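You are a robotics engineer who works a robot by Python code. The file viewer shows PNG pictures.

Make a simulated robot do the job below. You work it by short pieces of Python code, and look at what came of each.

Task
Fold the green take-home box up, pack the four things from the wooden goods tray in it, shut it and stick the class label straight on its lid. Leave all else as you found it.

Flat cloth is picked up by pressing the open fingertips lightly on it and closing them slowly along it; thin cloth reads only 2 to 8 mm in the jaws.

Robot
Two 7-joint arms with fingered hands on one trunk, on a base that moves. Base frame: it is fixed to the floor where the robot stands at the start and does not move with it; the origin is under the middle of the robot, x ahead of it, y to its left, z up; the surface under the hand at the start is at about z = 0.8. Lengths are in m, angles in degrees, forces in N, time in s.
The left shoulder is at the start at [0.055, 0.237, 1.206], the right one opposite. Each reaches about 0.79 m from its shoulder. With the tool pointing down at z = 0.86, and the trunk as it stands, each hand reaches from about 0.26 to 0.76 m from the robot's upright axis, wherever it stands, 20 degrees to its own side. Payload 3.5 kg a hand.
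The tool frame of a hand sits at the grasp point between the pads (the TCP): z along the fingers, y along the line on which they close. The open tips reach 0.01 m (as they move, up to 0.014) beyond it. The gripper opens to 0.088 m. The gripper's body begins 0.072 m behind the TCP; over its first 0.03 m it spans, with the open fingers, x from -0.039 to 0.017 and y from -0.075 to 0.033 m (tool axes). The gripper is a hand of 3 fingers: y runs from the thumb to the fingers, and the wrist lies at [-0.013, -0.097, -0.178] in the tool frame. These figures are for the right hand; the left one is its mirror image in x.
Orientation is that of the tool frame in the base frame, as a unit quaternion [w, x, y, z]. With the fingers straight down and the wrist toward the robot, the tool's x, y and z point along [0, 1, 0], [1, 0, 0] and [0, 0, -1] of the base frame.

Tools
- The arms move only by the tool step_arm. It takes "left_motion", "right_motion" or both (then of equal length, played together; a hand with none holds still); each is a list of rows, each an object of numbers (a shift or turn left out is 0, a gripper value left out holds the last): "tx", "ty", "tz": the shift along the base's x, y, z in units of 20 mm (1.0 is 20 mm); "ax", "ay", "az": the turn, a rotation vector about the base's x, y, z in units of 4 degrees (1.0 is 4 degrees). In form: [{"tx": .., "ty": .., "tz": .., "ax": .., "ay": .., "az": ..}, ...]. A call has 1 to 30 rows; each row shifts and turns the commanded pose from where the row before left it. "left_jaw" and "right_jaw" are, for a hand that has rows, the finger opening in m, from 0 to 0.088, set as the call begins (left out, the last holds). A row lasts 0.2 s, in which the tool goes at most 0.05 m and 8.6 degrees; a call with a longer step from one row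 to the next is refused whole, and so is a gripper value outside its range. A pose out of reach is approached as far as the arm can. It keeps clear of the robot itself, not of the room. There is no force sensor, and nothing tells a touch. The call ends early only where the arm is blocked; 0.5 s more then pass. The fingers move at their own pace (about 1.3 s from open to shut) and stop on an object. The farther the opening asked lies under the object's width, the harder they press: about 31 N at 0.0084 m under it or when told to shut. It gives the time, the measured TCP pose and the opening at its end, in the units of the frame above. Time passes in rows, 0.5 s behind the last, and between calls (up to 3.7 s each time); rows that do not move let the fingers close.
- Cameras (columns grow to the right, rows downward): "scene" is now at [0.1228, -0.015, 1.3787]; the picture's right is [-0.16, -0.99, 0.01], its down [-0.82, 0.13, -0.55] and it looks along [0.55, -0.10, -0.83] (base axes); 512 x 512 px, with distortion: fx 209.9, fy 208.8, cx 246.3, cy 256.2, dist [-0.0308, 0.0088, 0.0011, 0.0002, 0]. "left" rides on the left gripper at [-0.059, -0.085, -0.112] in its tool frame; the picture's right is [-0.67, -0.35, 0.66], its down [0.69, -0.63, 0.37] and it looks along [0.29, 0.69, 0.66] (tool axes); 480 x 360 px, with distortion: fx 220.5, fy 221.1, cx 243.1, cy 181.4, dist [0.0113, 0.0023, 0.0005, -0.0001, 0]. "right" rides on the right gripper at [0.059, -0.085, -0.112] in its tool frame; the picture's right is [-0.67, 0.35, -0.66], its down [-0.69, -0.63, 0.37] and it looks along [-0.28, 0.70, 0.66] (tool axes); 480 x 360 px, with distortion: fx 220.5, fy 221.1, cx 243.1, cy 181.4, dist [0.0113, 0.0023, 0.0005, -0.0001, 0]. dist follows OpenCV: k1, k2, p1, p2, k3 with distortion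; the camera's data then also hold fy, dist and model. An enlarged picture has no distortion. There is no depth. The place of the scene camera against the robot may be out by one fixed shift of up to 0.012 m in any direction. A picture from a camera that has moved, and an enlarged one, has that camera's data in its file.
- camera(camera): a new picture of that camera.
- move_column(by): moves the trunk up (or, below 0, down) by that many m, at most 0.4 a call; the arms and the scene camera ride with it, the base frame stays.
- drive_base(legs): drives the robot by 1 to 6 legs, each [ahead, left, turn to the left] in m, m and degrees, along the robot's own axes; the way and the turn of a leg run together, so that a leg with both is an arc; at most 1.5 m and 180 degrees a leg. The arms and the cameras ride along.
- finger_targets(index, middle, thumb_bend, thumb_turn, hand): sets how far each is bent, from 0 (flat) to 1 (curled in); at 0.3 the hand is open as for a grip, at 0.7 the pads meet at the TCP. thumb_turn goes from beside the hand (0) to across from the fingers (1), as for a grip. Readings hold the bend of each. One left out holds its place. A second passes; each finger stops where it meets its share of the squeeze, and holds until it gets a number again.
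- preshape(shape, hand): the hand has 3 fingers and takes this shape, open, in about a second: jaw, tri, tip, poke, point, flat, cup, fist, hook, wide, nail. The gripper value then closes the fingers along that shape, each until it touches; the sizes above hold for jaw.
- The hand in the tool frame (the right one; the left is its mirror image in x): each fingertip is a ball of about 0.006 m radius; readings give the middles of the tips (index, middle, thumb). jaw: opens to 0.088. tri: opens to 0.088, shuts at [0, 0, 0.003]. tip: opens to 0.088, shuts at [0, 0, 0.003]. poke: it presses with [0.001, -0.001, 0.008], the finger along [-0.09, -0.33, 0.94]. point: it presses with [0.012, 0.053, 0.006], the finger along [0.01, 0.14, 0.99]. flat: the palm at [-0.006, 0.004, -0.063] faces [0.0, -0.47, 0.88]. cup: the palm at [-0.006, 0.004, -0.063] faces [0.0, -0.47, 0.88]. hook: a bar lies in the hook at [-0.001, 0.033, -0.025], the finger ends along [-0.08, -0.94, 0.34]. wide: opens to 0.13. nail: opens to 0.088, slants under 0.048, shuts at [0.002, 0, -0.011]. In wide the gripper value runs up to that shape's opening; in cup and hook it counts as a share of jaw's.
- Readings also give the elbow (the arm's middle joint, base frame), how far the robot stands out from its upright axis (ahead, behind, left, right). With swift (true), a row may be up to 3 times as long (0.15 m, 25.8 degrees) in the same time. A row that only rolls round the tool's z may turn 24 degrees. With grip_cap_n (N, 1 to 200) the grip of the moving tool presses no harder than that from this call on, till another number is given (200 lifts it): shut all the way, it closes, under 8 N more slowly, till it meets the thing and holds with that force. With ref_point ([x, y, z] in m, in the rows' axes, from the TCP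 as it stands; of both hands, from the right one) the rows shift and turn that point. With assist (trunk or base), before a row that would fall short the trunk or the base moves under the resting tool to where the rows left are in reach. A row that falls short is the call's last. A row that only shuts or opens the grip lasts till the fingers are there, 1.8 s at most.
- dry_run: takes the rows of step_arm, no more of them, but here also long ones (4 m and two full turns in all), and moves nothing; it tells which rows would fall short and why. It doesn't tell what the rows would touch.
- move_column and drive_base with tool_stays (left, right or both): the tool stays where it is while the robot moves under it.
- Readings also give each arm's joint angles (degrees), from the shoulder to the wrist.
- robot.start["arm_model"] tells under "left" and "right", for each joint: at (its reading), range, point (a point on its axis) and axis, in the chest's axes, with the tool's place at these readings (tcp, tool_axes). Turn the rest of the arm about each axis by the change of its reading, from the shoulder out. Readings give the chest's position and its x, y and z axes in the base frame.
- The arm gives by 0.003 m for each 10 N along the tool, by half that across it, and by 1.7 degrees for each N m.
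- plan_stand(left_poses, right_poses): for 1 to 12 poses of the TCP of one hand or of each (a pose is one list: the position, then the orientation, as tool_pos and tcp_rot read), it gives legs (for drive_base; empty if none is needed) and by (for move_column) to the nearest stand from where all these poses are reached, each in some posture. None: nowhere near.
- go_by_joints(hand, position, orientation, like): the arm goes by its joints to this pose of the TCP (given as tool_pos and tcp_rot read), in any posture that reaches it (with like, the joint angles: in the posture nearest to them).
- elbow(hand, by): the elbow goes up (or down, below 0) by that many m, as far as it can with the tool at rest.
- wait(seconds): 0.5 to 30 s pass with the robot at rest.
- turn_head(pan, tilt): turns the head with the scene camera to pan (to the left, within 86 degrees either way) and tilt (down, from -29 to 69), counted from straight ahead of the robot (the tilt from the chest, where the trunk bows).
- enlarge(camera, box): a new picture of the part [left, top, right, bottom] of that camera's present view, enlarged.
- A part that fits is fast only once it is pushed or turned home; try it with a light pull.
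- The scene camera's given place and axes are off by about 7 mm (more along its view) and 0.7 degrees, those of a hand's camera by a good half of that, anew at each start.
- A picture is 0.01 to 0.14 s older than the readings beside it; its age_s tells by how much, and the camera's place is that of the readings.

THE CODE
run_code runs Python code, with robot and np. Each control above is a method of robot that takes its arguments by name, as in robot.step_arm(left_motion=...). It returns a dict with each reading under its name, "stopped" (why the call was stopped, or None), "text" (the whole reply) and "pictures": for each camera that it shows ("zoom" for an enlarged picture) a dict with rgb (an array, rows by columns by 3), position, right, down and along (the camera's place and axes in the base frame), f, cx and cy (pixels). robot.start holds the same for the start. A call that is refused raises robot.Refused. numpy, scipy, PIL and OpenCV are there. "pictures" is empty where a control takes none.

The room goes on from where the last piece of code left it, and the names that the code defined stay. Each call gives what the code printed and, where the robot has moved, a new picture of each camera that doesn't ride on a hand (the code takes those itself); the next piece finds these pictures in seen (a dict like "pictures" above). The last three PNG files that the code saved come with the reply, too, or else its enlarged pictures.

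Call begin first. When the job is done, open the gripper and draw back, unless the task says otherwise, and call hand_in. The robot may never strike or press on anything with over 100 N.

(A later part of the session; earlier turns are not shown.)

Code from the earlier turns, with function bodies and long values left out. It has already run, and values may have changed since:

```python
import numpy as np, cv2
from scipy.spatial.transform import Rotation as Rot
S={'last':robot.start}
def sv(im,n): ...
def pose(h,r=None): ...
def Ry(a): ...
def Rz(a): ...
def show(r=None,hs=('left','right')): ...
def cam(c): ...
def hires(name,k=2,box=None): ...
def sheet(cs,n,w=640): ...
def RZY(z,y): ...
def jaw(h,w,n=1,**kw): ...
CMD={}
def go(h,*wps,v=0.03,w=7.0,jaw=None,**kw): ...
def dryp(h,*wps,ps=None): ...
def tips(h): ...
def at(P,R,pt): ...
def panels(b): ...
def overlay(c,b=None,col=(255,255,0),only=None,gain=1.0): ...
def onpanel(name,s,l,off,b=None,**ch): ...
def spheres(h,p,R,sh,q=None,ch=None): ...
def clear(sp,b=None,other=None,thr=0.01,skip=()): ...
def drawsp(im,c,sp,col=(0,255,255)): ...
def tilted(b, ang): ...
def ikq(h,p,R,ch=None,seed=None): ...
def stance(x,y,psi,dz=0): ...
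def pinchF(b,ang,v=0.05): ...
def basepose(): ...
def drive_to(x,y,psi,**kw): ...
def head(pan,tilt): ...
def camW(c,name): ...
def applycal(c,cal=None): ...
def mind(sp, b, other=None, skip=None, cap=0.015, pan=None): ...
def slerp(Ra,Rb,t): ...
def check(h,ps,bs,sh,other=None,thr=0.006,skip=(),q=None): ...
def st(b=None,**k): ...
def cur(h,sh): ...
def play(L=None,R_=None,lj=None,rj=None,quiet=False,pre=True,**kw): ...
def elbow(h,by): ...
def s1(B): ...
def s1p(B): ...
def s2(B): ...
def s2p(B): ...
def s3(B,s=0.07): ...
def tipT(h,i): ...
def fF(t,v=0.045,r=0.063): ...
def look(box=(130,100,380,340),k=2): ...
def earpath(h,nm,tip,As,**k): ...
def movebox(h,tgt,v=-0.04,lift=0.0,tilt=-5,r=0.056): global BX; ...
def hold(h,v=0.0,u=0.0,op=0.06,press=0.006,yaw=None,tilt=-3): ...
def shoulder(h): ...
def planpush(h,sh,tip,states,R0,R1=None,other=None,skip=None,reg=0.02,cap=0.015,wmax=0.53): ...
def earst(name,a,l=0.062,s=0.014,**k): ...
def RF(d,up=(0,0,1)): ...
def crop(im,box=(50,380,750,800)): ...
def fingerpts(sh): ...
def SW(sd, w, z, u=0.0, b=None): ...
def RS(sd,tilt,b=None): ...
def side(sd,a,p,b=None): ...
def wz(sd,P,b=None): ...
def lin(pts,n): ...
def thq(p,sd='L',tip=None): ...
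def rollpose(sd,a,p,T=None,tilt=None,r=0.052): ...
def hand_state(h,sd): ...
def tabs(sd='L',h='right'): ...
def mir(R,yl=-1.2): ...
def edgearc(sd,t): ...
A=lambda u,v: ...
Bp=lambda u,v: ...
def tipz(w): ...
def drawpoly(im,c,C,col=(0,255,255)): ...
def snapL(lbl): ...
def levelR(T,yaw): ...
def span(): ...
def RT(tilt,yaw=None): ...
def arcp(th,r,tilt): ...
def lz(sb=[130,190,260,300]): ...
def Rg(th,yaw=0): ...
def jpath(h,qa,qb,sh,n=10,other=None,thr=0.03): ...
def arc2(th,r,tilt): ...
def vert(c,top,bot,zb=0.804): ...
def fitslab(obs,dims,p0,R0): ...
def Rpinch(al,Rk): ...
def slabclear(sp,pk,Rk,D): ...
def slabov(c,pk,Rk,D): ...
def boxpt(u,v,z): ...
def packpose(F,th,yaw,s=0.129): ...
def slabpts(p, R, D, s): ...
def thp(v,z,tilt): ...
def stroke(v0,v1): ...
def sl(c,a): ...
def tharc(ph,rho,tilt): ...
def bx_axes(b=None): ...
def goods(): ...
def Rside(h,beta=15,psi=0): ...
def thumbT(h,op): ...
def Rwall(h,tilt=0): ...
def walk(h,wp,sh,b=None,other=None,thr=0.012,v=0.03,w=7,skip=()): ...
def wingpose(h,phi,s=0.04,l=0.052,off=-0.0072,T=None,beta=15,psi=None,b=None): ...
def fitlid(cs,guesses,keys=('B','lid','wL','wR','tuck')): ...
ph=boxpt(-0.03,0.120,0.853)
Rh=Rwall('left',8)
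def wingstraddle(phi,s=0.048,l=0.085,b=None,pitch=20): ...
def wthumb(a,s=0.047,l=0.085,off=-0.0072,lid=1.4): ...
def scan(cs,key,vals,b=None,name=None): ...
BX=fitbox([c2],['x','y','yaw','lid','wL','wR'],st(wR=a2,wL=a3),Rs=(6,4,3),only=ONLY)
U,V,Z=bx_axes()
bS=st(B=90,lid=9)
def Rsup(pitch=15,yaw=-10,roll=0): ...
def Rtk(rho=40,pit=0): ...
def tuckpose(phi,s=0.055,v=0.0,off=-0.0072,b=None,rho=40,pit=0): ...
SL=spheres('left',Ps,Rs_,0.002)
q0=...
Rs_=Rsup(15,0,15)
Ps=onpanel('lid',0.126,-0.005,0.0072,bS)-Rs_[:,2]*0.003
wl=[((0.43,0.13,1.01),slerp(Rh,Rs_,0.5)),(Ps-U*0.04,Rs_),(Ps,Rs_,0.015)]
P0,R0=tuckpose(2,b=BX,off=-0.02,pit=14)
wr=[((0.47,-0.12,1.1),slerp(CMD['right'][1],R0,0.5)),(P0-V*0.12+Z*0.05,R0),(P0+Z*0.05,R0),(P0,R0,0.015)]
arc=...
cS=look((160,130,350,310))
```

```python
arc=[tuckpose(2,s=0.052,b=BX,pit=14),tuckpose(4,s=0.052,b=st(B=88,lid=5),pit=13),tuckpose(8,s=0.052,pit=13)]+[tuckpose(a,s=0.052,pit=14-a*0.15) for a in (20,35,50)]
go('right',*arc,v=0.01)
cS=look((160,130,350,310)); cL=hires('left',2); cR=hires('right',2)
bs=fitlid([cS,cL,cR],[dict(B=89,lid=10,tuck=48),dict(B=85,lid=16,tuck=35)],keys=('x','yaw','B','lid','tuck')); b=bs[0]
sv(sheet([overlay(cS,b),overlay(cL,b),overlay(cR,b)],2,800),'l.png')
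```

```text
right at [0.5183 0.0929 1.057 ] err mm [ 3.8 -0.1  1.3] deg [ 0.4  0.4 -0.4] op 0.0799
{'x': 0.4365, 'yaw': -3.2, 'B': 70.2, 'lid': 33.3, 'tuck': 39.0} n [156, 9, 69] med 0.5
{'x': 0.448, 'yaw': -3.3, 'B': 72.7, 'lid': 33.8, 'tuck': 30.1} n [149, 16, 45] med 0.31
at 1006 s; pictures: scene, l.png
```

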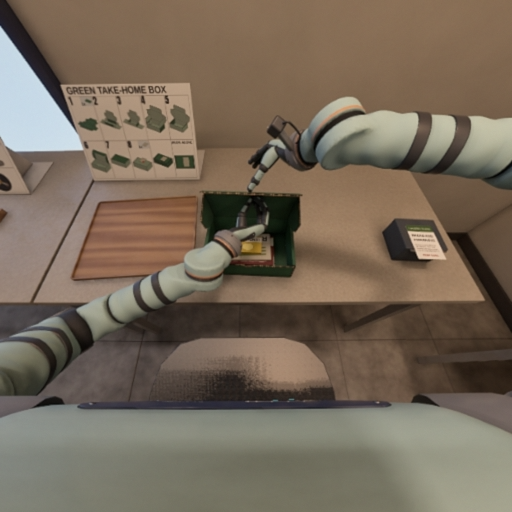

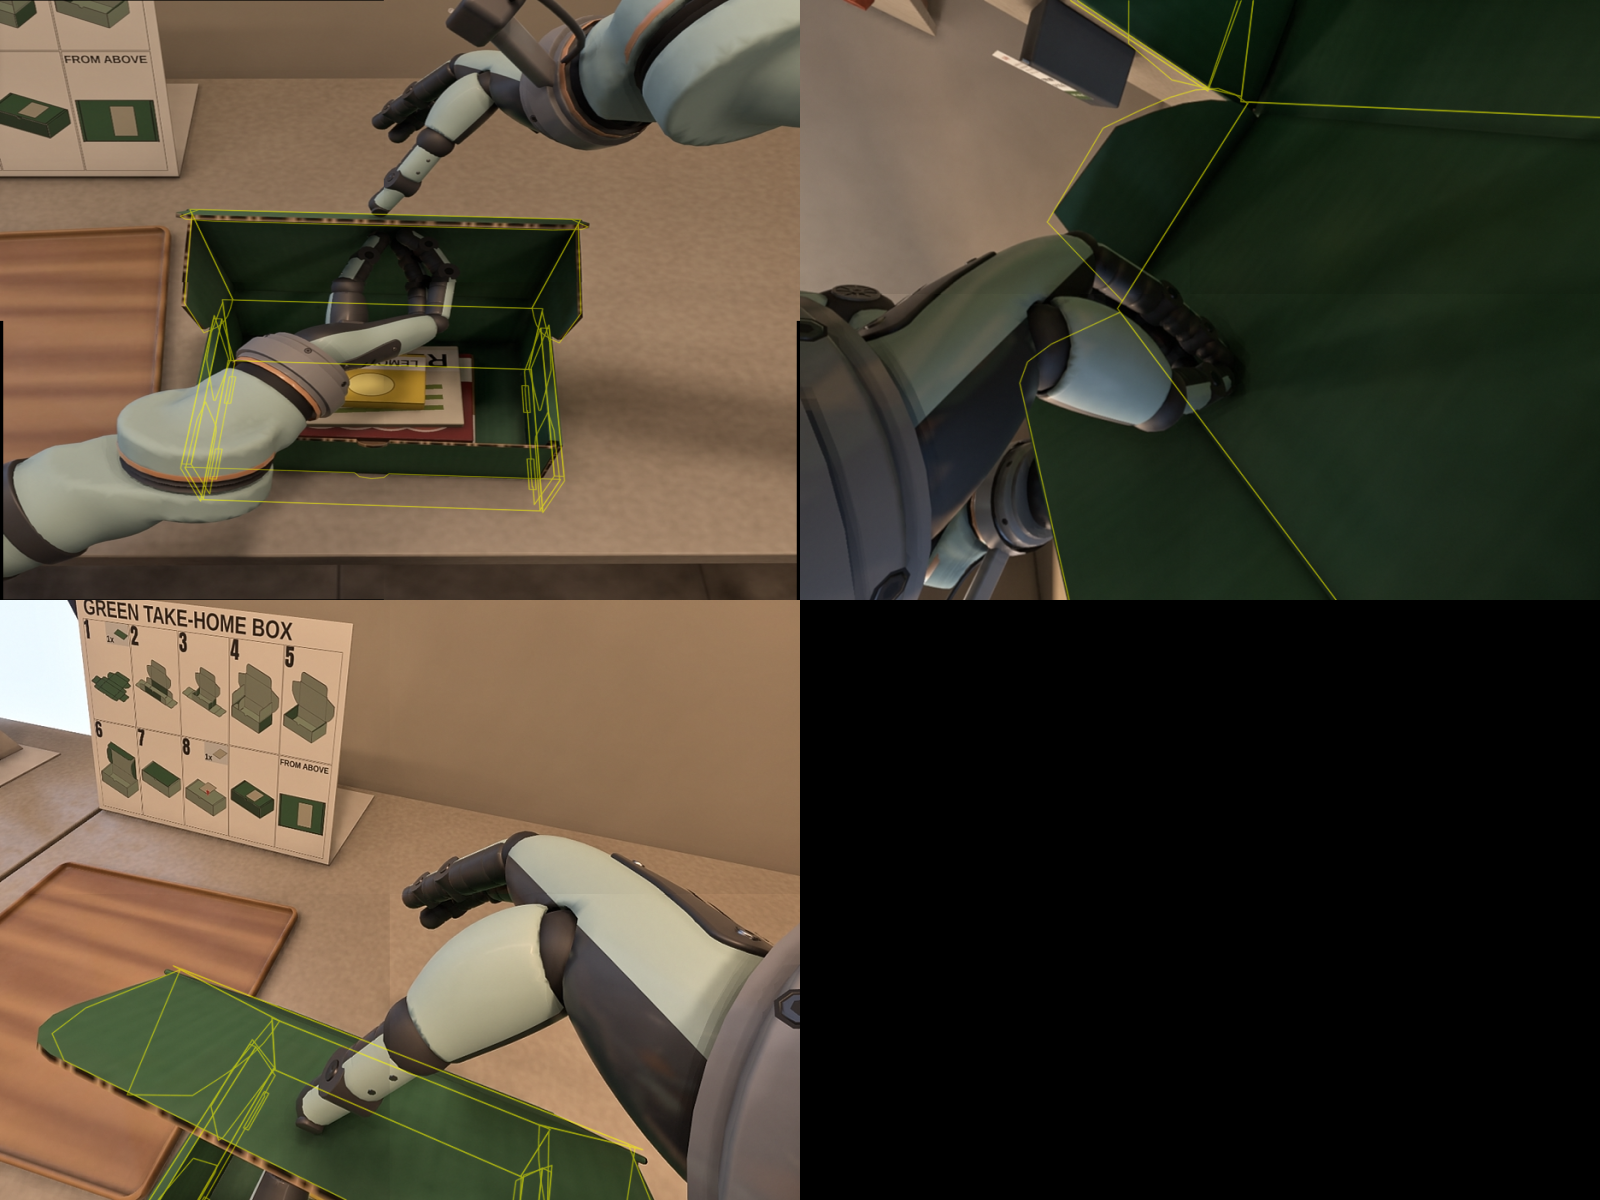

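```python
bs=fitlid([cS,cL,cR],[dict(x=0.468,B=90,lid=16,tuck=38),dict(x=0.467,B=86,lid=20,tuck=35)],keys=('x','y','yaw','B','lid','tuck')); b=bs[0]
sv(sheet([overlay(cS,b),overlay(cL,b),overlay(cR,b)],2,800),'l.png')
print(clear(cur('left',0.002),b,None,0.015), clear(cur('right',0.08),b,None,0.015), tips('right'))
```

```text
{'x': 0.469, 'y': 0.095, 'yaw': -3.3, 'B': 88.0, 'lid': 20.1, 'tuck': 34.1} n [186, 21, 167] med 0.48
{'x': 0.469, 'y': 0.095, 'yaw': -3.3, 'B': 88.0, 'lid': 20.1, 'tuck': 28.2} n [195, 22, 183] med 0.66
{('i1', 'lid'): 14.3, ('t2', 'lid'): 2.6, ('m1', 'lid'): 9.5, ('i2', 'lid'): 3.2, ('m2', 'lid'): 2.4, ('m2', 'tuck'): 12.2} {('t2', 'tuck'): 5.7} [[0.5677 0.0947 1.0528]
 [0.5658 0.0854 1.0427]
 [0.4693 0.0979 1.063 ]]
at 1006 s; pictures: l.png
```

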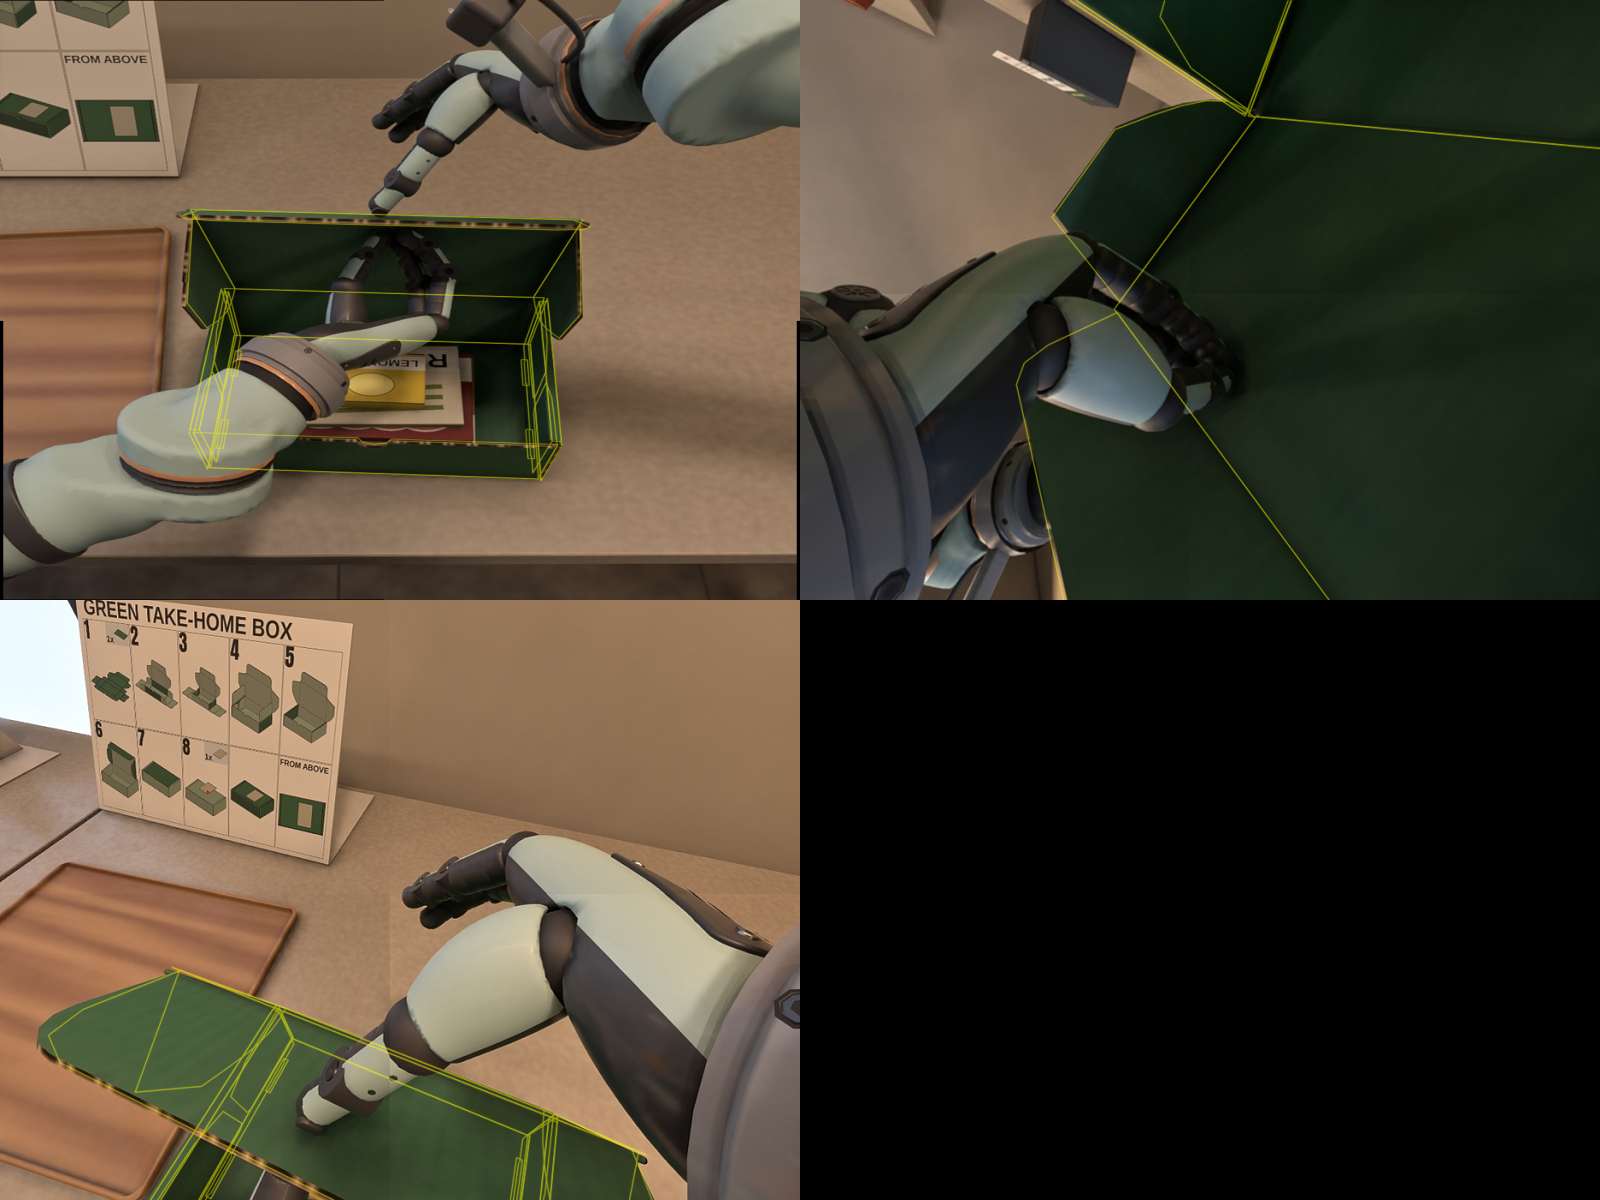

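```python
BX=st(b,tuck=31); U,V,Z=bx_axes(); yb=BX['yaw']; goods()
arc=[tuckpose(a,s=0.054,b=BX,pit=14-(a+10)*0.15) for a in (42,55,68,80)]
go('right',*arc,v=0.01)
cS=look((160,130,350,310)); cL=hires('left',2); cR=hires('right',2)
bs=fitlid([cS,cL,cR],[dict(tuck=76),dict(x=0.474,lid=23,tuck=70)],keys=('x','y','yaw','B','lid','tuck')); b=bs[0]
sv(sheet([overlay(cS,b),overlay(cL,b),overlay(cR,b)],2,800),'l.png')
print(clear(cur('left',0.002),b,None,0.02), clear(cur('right',0.08),b,None,0.015))
```

```text
right at [0.5018 0.0924 1.023 ] err mm [ 3.6 -0.3  1.3] deg [ 0.4  0.5 -0. ] op 0.0865
{'x': 0.4694, 'y': 0.0971, 'yaw': -3.4, 'B': 84.5, 'lid': 25.1, 'tuck': 72.6} n [237, 14, 47] med 0.52
{'x': 0.4694, 'y': 0.097, 'yaw': -3.4, 'B': 84.4, 'lid': 25.1, 'tuck': 72.6} n [238, 14, 46] med 0.54
{('i1', 'lid'): 13.5, ('t2', 'lid'): 1.6, ('m1', 'lid'): 8.4, ('i2', 'lid'): 2.3, ('t1', 'lid'): 17.5, ('m2', 'lid'): 1.3, ('t0', 'tuck'): 15.1, ('t2', 'tuck'): 11.2, ('m1', 'tuck'): 9.2, ('i2', 'tuck'): 19.7, ('t1', 'tuck'): 13.4, ('m0', 'tuck'): 14.6, ('m2', 'tuck'): 6.5, ('palm', 'tuck'): 18.5} {('t1', 'tuck'): 10.1, ('t2', 'tuck'): -2.8}
at 1008 s; pictures: scene, l.png
```

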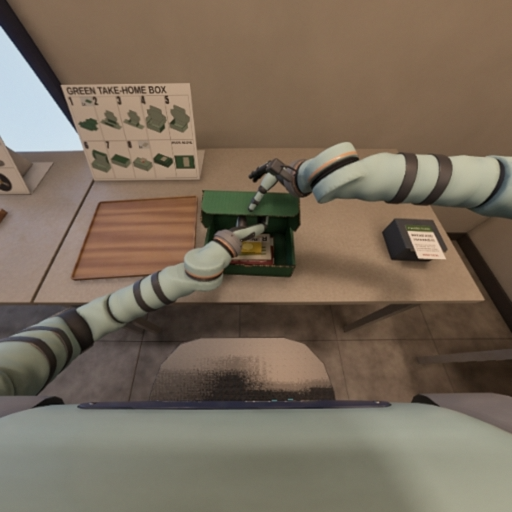

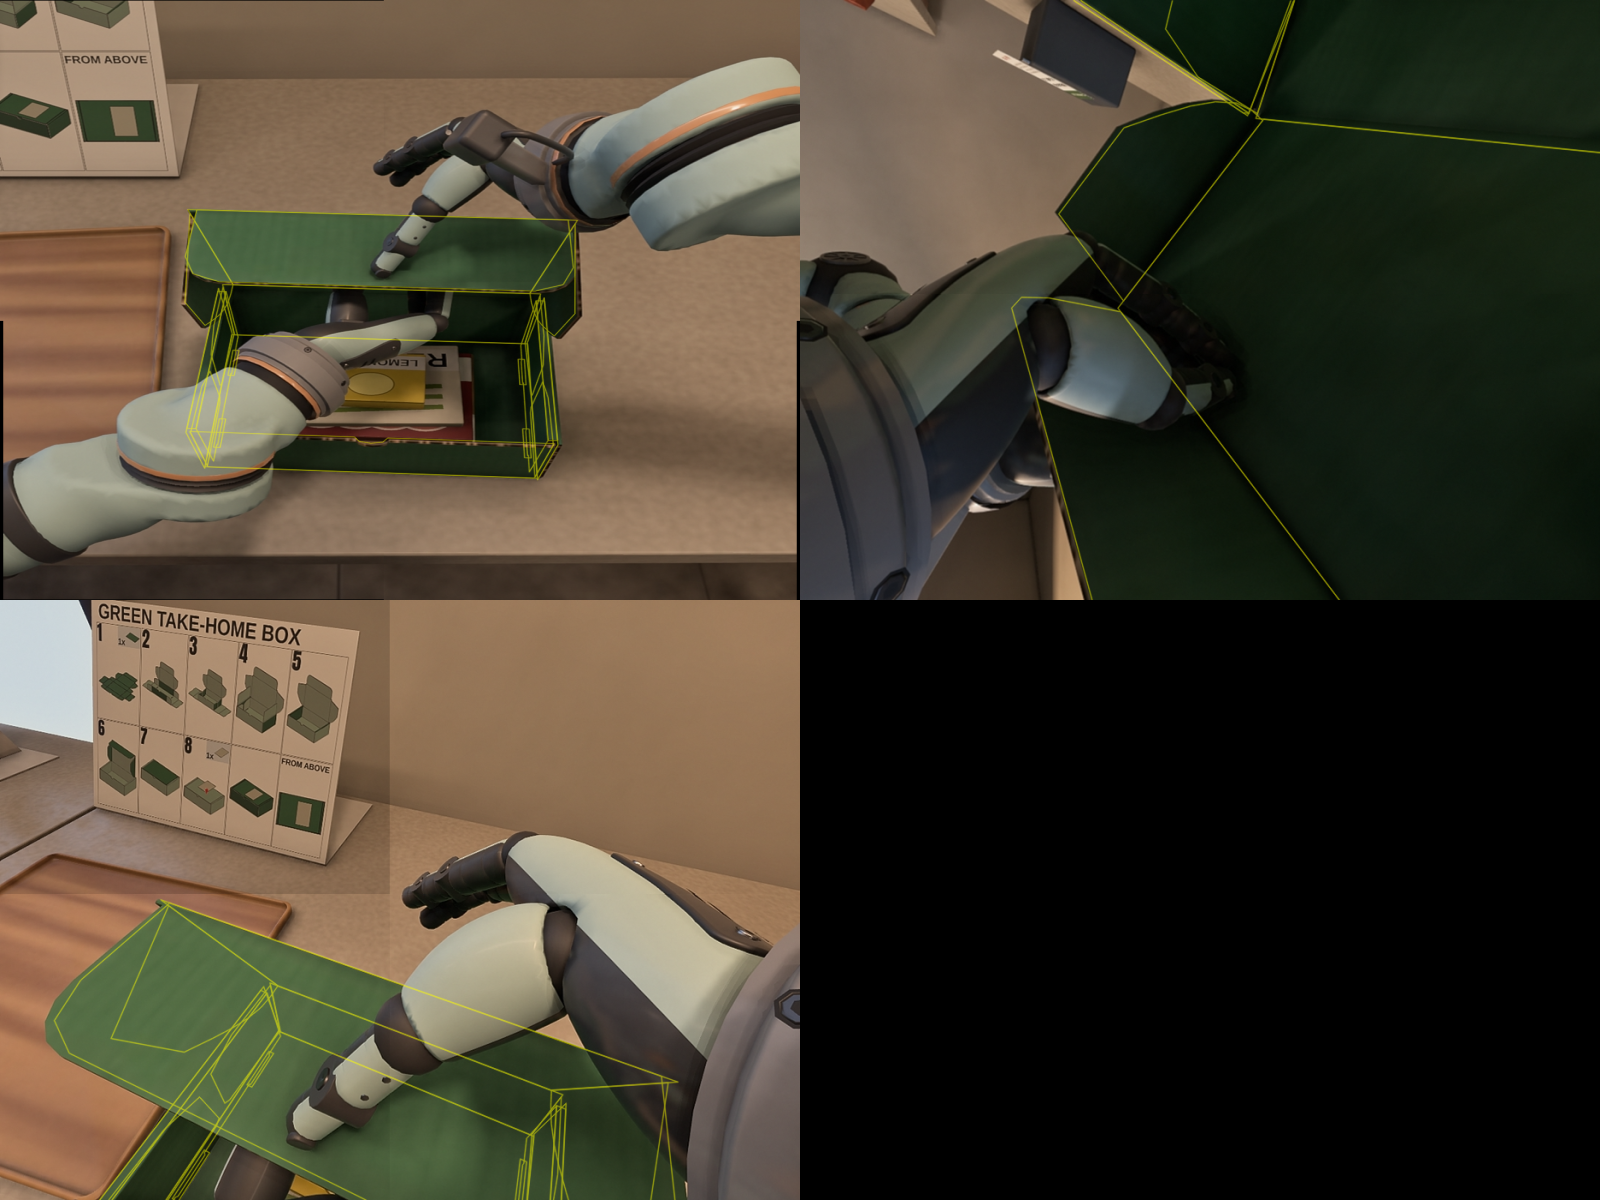

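```python
BX=st(b,tuck=75); U,V,Z=bx_axes(); yb=BX['yaw']; goods()
o,e,n,t=panels(BX)[1]['lid']; print('support l',(pose('left')[0]-o)@e,(pose('left')[0]-o)@n,(pose('left')[0]-o)@t)
LS=[];RS_=[]; q0=S['last']['left_joint angles']
for lid,tk,l_,pit in [(24,76,0.125,14),(22.5,78,0.117,12.5),(21,82,0.109,11),(19,88,0.103,9.5),(17.5,95,0.099,8),(16,102,0.097,8),(15,108,0.097,8)]:
    bb=st(B=85,lid=lid,tuck=tk); R_=Rsup(pit,0,15); P_=onpanel('lid',l_,-0.006,0.0085,bb)-R_[:,2]*0.003; LS.append((P_,R_))
    RS_.append(tuckpose(tk+2,s=0.054,b=bb,pit=14-(tk+12)*0.15))
    q0,e_,mg=ikq('left',P_,R_,None,q0); print(lid,tk,{k:v for k,v in clear(spheres('left',P_,R_,0.002,q0),bb,spheres('right',*RS_[-1],0.088),0.015).items() if k[1]!='lid'})
print(dryp('left',ps=LS),dryp('right',ps=RS_))
```

```text
support l 0.13580736723585876 0.011789091595871312 -0.005680973662109031
24 76 {}
22.5 78 {}
21 82 {}
19 88 {}
17.5 95 {}
16 102 {('cam', 'pL'): 14.8, ('cam', 'iL'): 14.8}
15 108 {}
every row is in reach every row is in reach
at 1008 s; pictures: scene
```

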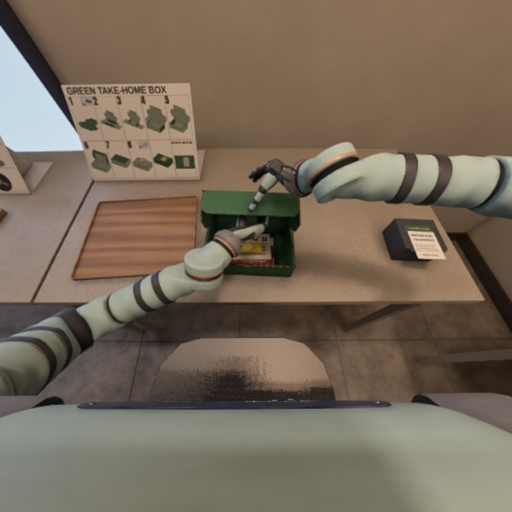

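```python
play(L=LS,R_=RS_)
cS=look((160,130,350,310)); cL=hires('left',2); cR=hires('right',2)
bs=fitlid([cS,cL,cR],[dict(B=85,lid=15,tuck=106),dict(B=82,lid=19,tuck=100)],keys=('x','y','yaw','B','lid','tuck')); b=bs[0]
sv(sheet([overlay(cS,b),overlay(cL,b),overlay(cR,b)],2,800),'l.png')
```

```text
left at [0.5254 0.0894 0.969 ] err mm [-0.6  1.6  0.1] deg [-0.1 -0.1 -0.1] op 0.0037
right at [0.5289 0.093  1.0115] err mm [ 1.7 -0.1  1.1] deg [0.3 0.2 0.1] op 0.0775
{'x': 0.4692, 'y': 0.0958, 'yaw': -3.4, 'B': 89.6, 'lid': 6.1, 'tuck': 106.3} n [133, 20, 65] med 0.42
{'x': 0.4692, 'y': 0.0958, 'yaw': -3.4, 'B': 89.7, 'lid': 5.8, 'tuck': 106.4} n [134, 20, 65] med 0.44
at 1016 s; pictures: scene, l.png
```

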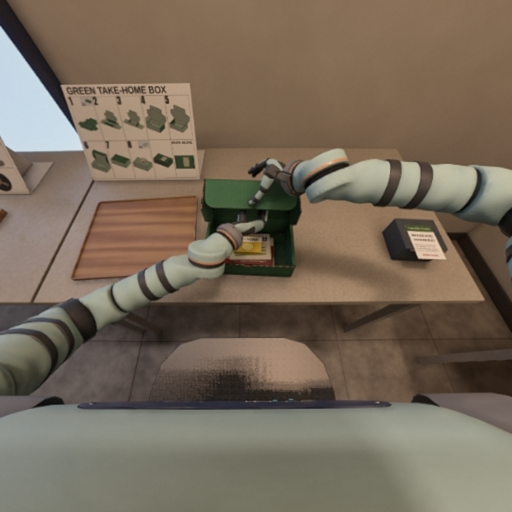

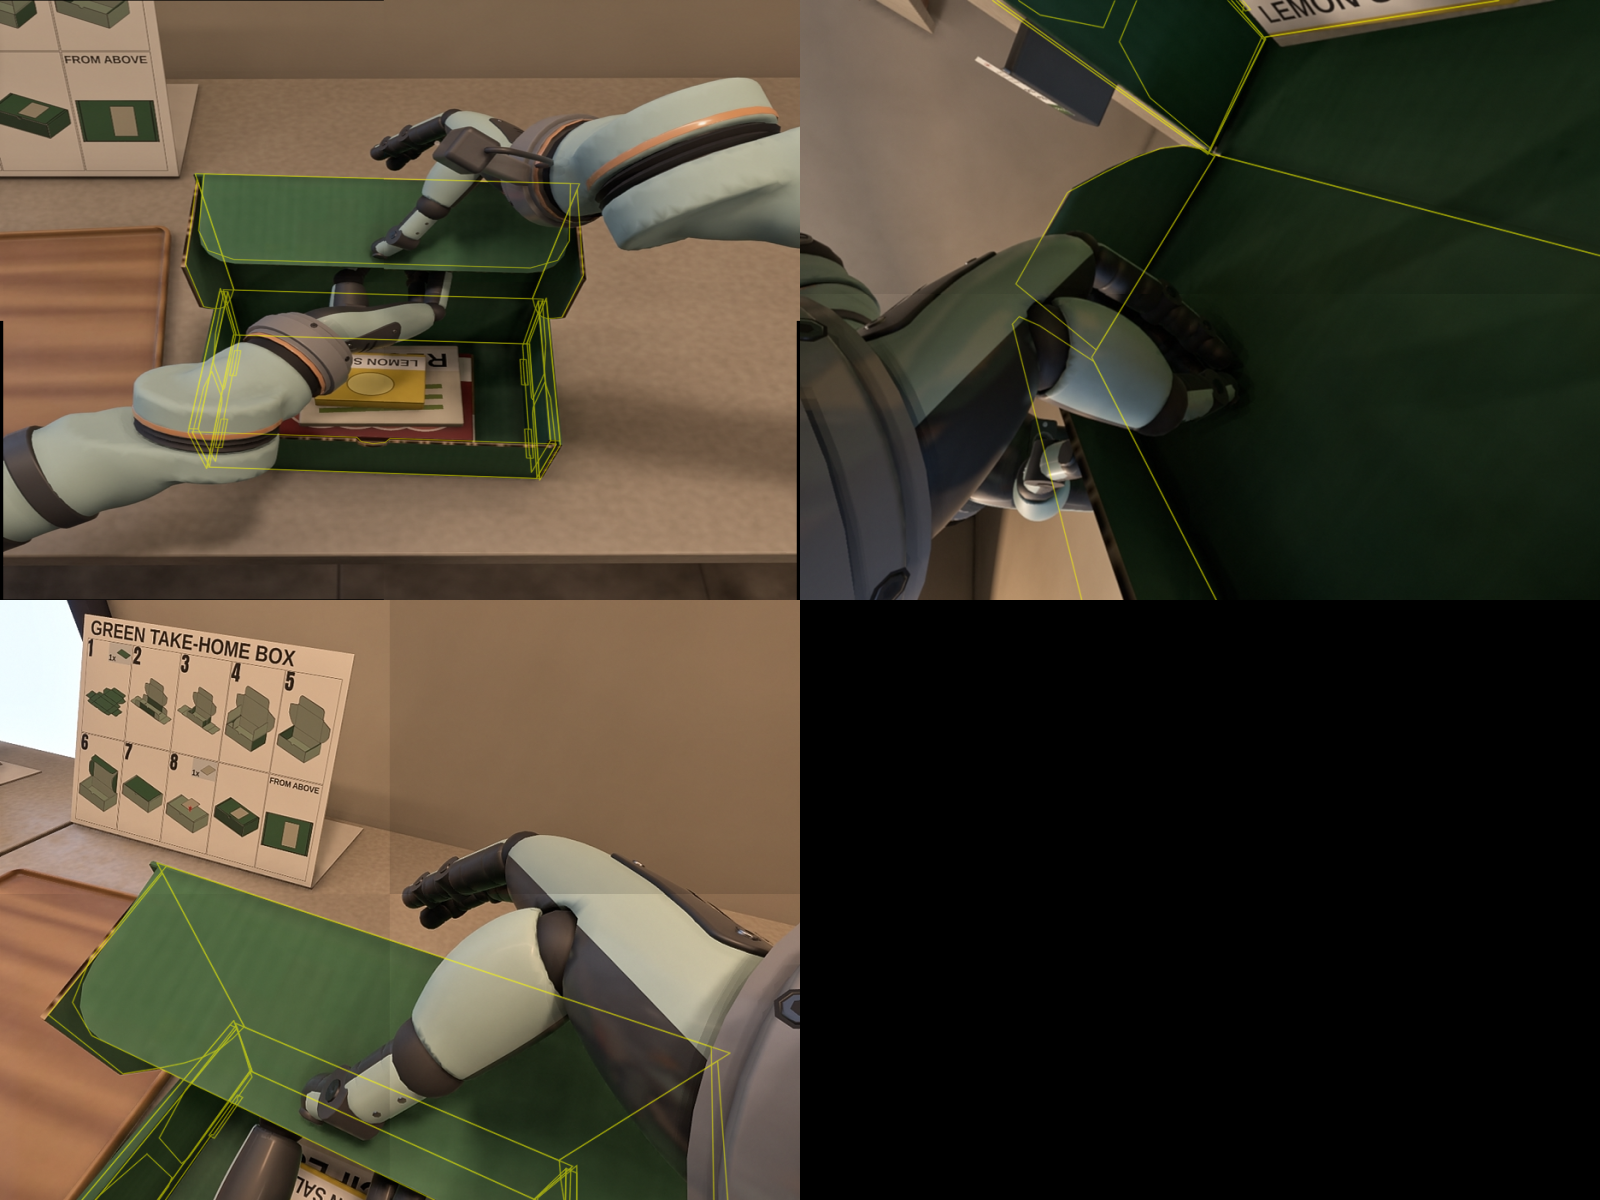

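```python
BX=b; bb=st(B=88,lid=8)
go('right',*[tuckpose(a,s=0.054,b=bb,pit=14-(a+12)*0.15) for a in (98,84,70)],tuckpose(60,s=0.054,b=bb,off=-0.035,pit=3),v=0.02)
p,R=CMD['left']; go('left',(p-U*0.02,R,0.01),(p-U*0.07+V*0.02,R),((0.43,0.25,0.98),Rz(-25)@R),v=0.025)
p,R=CMD['right']; go('right',(p-V*0.15+Z*0.02,R),v=0.03)
cS=look((160,130,350,310)); cL=hires('left',2); cR=hires('right',2)
bs=fitlid([cS,cL,cR],[dict(B=86,lid=10,tuck=76),dict(B=84,lid=14,tuck=84)],keys=('x','y','yaw','B','lid','tuck','wL','wR')); b=bs[0]
sv(sheet([overlay(cS,b),overlay(cL,b),overlay(cR,b)],2,800),'l.png'); show()
```

```text
right at [0.5527 0.0903 1.0817] err mm [ 3.5 -0.1  1. ] deg [ 0.1  0.  -0. ] op 0.0814
left at [0.4305 0.2532 0.981 ] err mm [0.5 3.2 1. ] deg [ 0.2 -0.1  0.2] op 0.0037
right at [ 0.544  -0.0592  1.1007] err mm [3.7 0.2 0. ] deg [ 0.1 -0.2  0.1] op 0.0814
{'x': 0.469, 'y': 0.0984, 'yaw': -3.5, 'B': 87.5, 'lid': 6.6, 'tuck': 87.6, 'wL': 89.6, 'wR': 84.0} n [230, 190, 105] med 0.91
{'x': 0.4691, 'y': 0.0983, 'yaw': -3.5, 'B': 87.5, 'lid': 6.5, 'tuck': 90.1, 'wL': 89.5, 'wR': 84.1} n [226, 197, 107] med 0.93
left [0.43  0.251 0.981] z [ 0.873 -0.468  0.137] y [-0.425 -0.868 -0.259] open 0.0037 jaw elb [0.111 0.615 1.046] j [8.6, 62.5, -34.0, 124.5, -31.3, 17.8, -35.4]
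right [ 0.544  -0.0592  1.1007] z [-0.001  0.645 -0.764] y [ 0.997 -0.057 -0.05 ] open 0.0814 jaw elb [ 0.237 -0.377  1.252] j [77.8, 81.6, -67.9, 113.3, 95.1, -43.0, 85.1]
t 1025.0 stopped None chest [0.0211 0.1167 1.1982]
at 1031 s; pictures: scene, l.png
```

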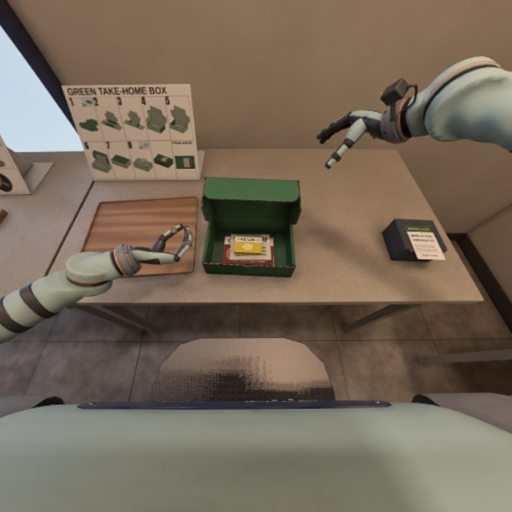

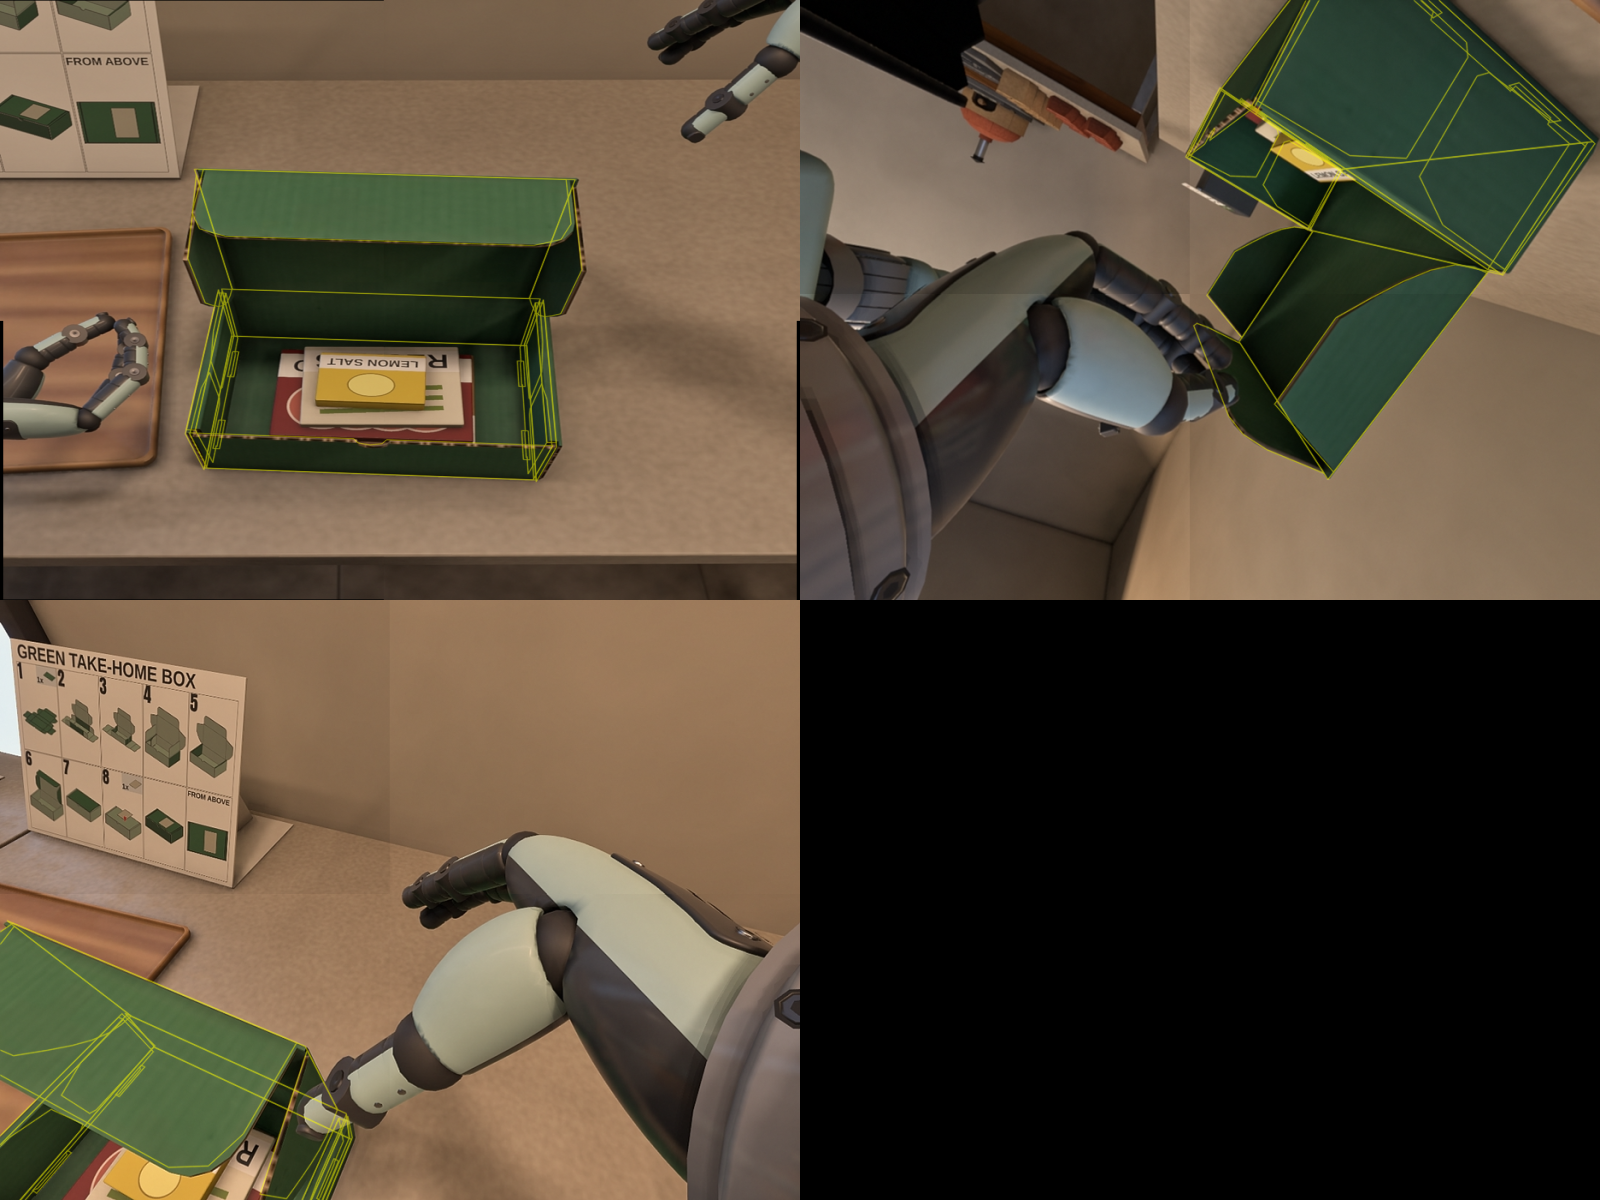

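```python
BX=st(b,tuck=88); U,V,Z=bx_axes(); yb=BX['yaw']; goods()
def lidpose(al,l=0.118,v=-0.015,off=-0.0085,B=90,rho=35,pit=None):
    pit=(14-al*0.3) if pit is None else pit
    return at(onpanel('lid',l,v,off,st(B=B,lid=al+90-B)),Rtk(rho,pit),thumbT('right',0.088))
RB=Rz(-10)@RZY(U*np.cos(np.radians(25))-Z*np.sin(np.radians(25)),-V)
def Bpose(al,phi,s=0.04,v=0.012,off=-0.0085): return (onpanel('tuck',s,v,off,st(B=90,lid=al,tuck=phi))-RB[:,2]*0.003,RB)
q0=S['last']['right_joint angles']; q1=S['last']['left_joint angles']
for al,phi in [(4,88),(20,88),(40,88),(55,88),(55,107),(62,107),(69,107),(80,97),(90,90)]:
    bb=st(B=90,lid=al,tuck=phi,wL=90,wR=90); P_,R_=lidpose(al); q0,e,mg=ikq('right',P_,R_,None,q0); SA=spheres('right',P_,R_,0.088,q0)
    print(al,phi,'A',round(e,4),round(mg),clear(SA,bb,None,0.012), 'tip',((onpanel('tuck',0.0675,0,0,bb)-boxpt(0,0,0))@np.array([U,V,Z]).T).round(3))
    if 55<=al<=69:
        P2,R2=Bpose(al,phi); q1,e,mg=ikq('left',P2,R2,None,q1); print('     B',P2.round(3),q1.round(0),round(e,4),round(mg),clear(spheres('left',P2,R2,0.002,q1),bb,SA,0.012))
```

```text
4 88 A 0.0 56 {('t1', 'lid'): 8.9, ('t2', 'lid'): 1.5} tip [0.001 0.    1.027]
20 88 A 0.0 44 {('t1', 'lid'): 11.4, ('t2', 'lid'): 1.5} tip [-0.038  0.     0.999]
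40 88 A 0.0 32 {('t2', 'lid'): 1.5} tip [-0.073  0.     0.952]
55 88 A 0.0 27 {('t2', 'lid'): 1.5} tip [-0.088  0.     0.91 ]
     B [0.389 0.116 0.938] [ 34.  44. -66. 135.   8. -50.  -9.] 0.0 9 {('m2', 'tuck'): 4.4, ('i2', 'tuck'): 1.4, ('t2', 'tuck'): 0.4}
55 107 A 0.0 28 {('t2', 'lid'): 1.5} tip [-0.068  0.     0.9  ]
     B [0.399 0.115 0.93 ] [ 33.  43. -64. 132.   9. -47. -13.] 0.0 12 {('m1', 'tuck'): 10.2, ('m2', 'tuck'): 1.6, ('i2', 'tuck'): 3.2, ('t2', 'tuck'): 0.2}
62 107 A 0.0 26 {('t2', 'lid'): 1.5} tip [-0.07  -0.     0.882]
     B [0.394 0.115 0.911] [ 28.  42. -63. 130.   7. -44. -17.] 0.0 14 {('m1', 'tuck'): 8.9, ('m2', 'tuck'): 0.6, ('i2', 'tuck'): 3.8, ('t2', 'tuck'): 0.1}
69 107 A 0.0 25 {('t2', 'lid'): 1.5} tip [-0.07   0.     0.863]
     B [0.391 0.116 0.893] [ 25.  40. -62. 127.   4. -41. -20.] 0.0 17 {('i2', 'F'): 6.1, ('t2', 'F'): 9.9, ('m1', 'tuck'): 7.5, ('m2', 'tuck'): -0.5, ('i2', 'tuck'): 4.5, ('t2', 'tuck'): 0.1}
80 97 A 0.0 25 {('t2', 'lid'): 1.5} tip [-0.076  0.     0.835]
90 90 A 0.0 26 {('t2', 'lid'): 1.5} tip [-0.075  0.     0.808]
at 1031 s; pictures: none, as the robot has not moved
```

```python
P0,R0=lidpose(4,l=0.135,off=-0.022,B=87.5)
wr=[(P0-V*0.1+Z*0.07,R0),(P0+Z*0.06,R0),(P0,R0,0.02)]
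if walk('right',wr,0.088,thr=0.02)>8:
    go('right',*wr,v=0.03,jaw=0.088)
    go('right',*[lidpose(a,l=0.135) for a in (4,12,20,27,33)],v=0.012)
    cS=look((160,130,350,310)); cL=hires('left',2); cR=hires('right',2)
    bs=fitlid([cS,cL,cR],[dict(B=90,lid=33),dict(x=0.462,B=90,lid=30)],keys=('x','y','yaw','B','lid','tuck','wL','wR')); b=bs[0]
    sv(overlay(cS,b),'z.png'); sv(sheet([overlay(cL,b),overlay(cR,b)],2,800),'l.png')
```

```text
right {('t2', 'lid'): 15.2, ('t2', 'tuck'): 16.6} every row is in reach
right at [0.616  0.0742 1.0009] err mm [ 4.7  0.2 -0.5] deg [0.2 0.3 0. ] op 0.0814
right at [0.5348 0.0784 0.9903] err mm [ 4.5 -0.6 -0.3] deg [ 0.4  0.1 -0. ] op 0.0802
{'x': 0.469, 'y': 0.0977, 'yaw': -3.4, 'B': 89.0, 'lid': 33.1, 'tuck': 87.4, 'wL': 90.4, 'wR': 87.0} n [189, 157, 84] med 0.71
{'x': 0.469, 'y': 0.0977, 'yaw': -3.3, 'B': 89.0, 'lid': 33.1, 'tuck': 87.4, 'wL': 90.3, 'wR': 87.1} n [191, 155, 84] med 0.72
at 1046 s; pictures: scene, z.png, l.png
```

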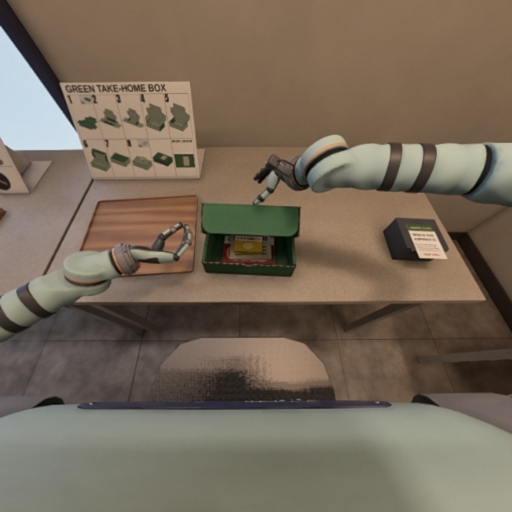

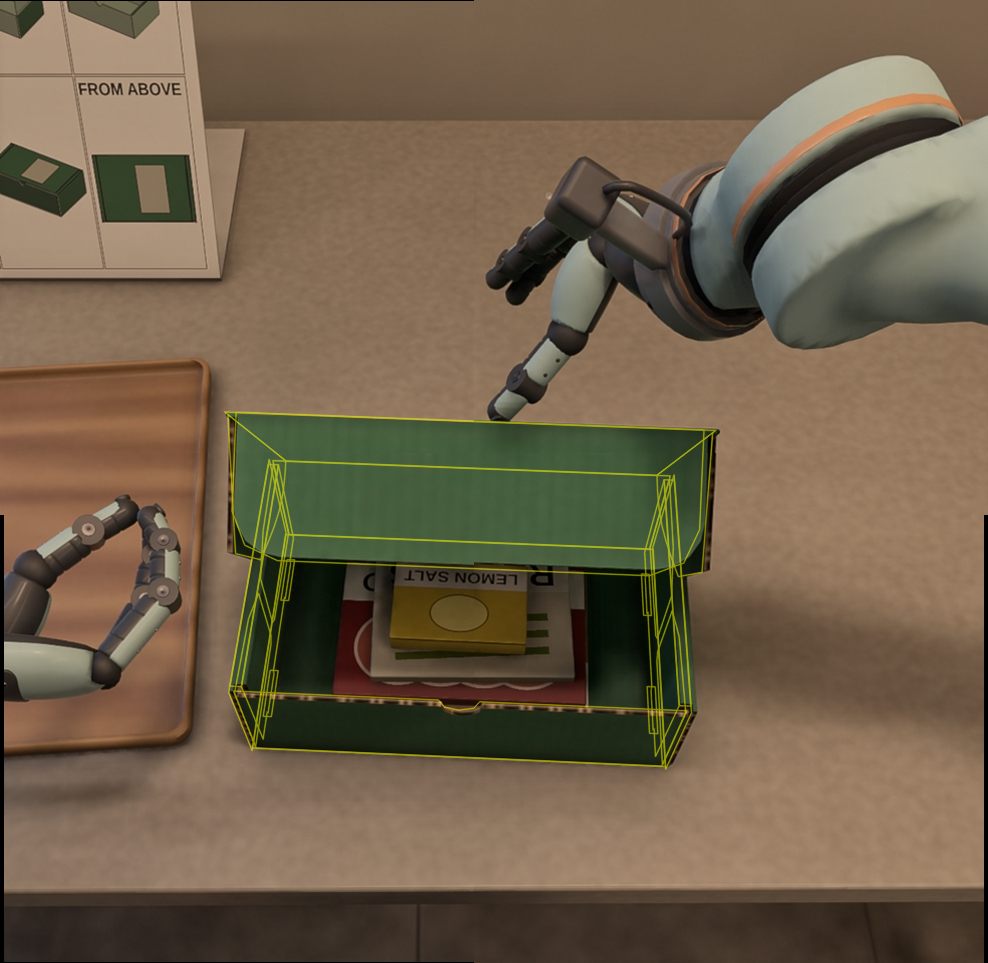

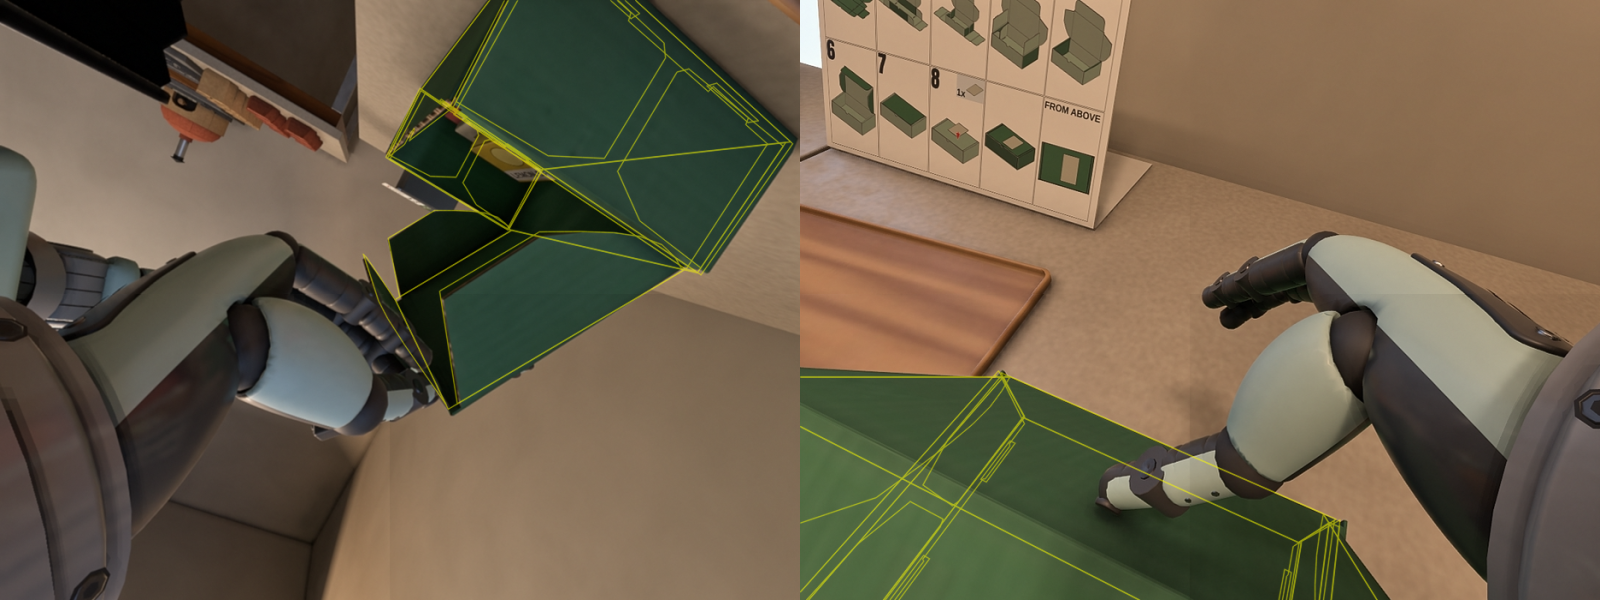

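```python
BX=b; U,V,Z=bx_axes(); yb=BX['yaw']; goods()
go('right',*[lidpose(a,l=0.135-(a-33)*0.0005) for a in (40,47,54)],v=0.01)
P2,R2=Bpose(54,88,off=-0.025)
wl=[((0.37,0.21,0.97),slerp(CMD['left'][1],R2,0.7)),(P2,R2)]
if walk('left',wl,0.002,b=st(lid=55),other=cur('right',0.088),thr=0.02)>8: go('left',*wl,v=0.025)
cS=look((160,130,350,310)); cL=hires('left',2); cR=hires('right',2)
bs=fitlid([cS,cL,cR],[dict(B=90,lid=54)],keys=('x','y','yaw','B','lid','tuck','wL','wR')); b=bs[0]
sv(overlay(cS,b),'z.png'); sv(sheet([overlay(cL,b),overlay(cR,b)],2,800),'l.png')
```

```text
right at [0.5039 0.0798 0.9597] err mm [ 2.8 -0.5  1.4] deg [0.2 0.2 0.1] op 0.0795
left {('i2', 'lid'): 19.2, ('i2', 'tuck'): 18.4, ('t2', 'tuck'): 17.5} every row is in reach
left at [0.379  0.1162 0.9527] err mm [1.9 0.6 1.5] deg [ 0.3 -0.1 -0.2] op 0.0037
{'x': 0.4678, 'y': 0.0967, 'yaw': -3.5, 'B': 88.7, 'lid': 52.6, 'tuck': 87.5, 'wL': 88.4, 'wR': 88.4} n [202, 100, 105] med 0.71
at 1060 s; pictures: scene, z.png, l.png
```

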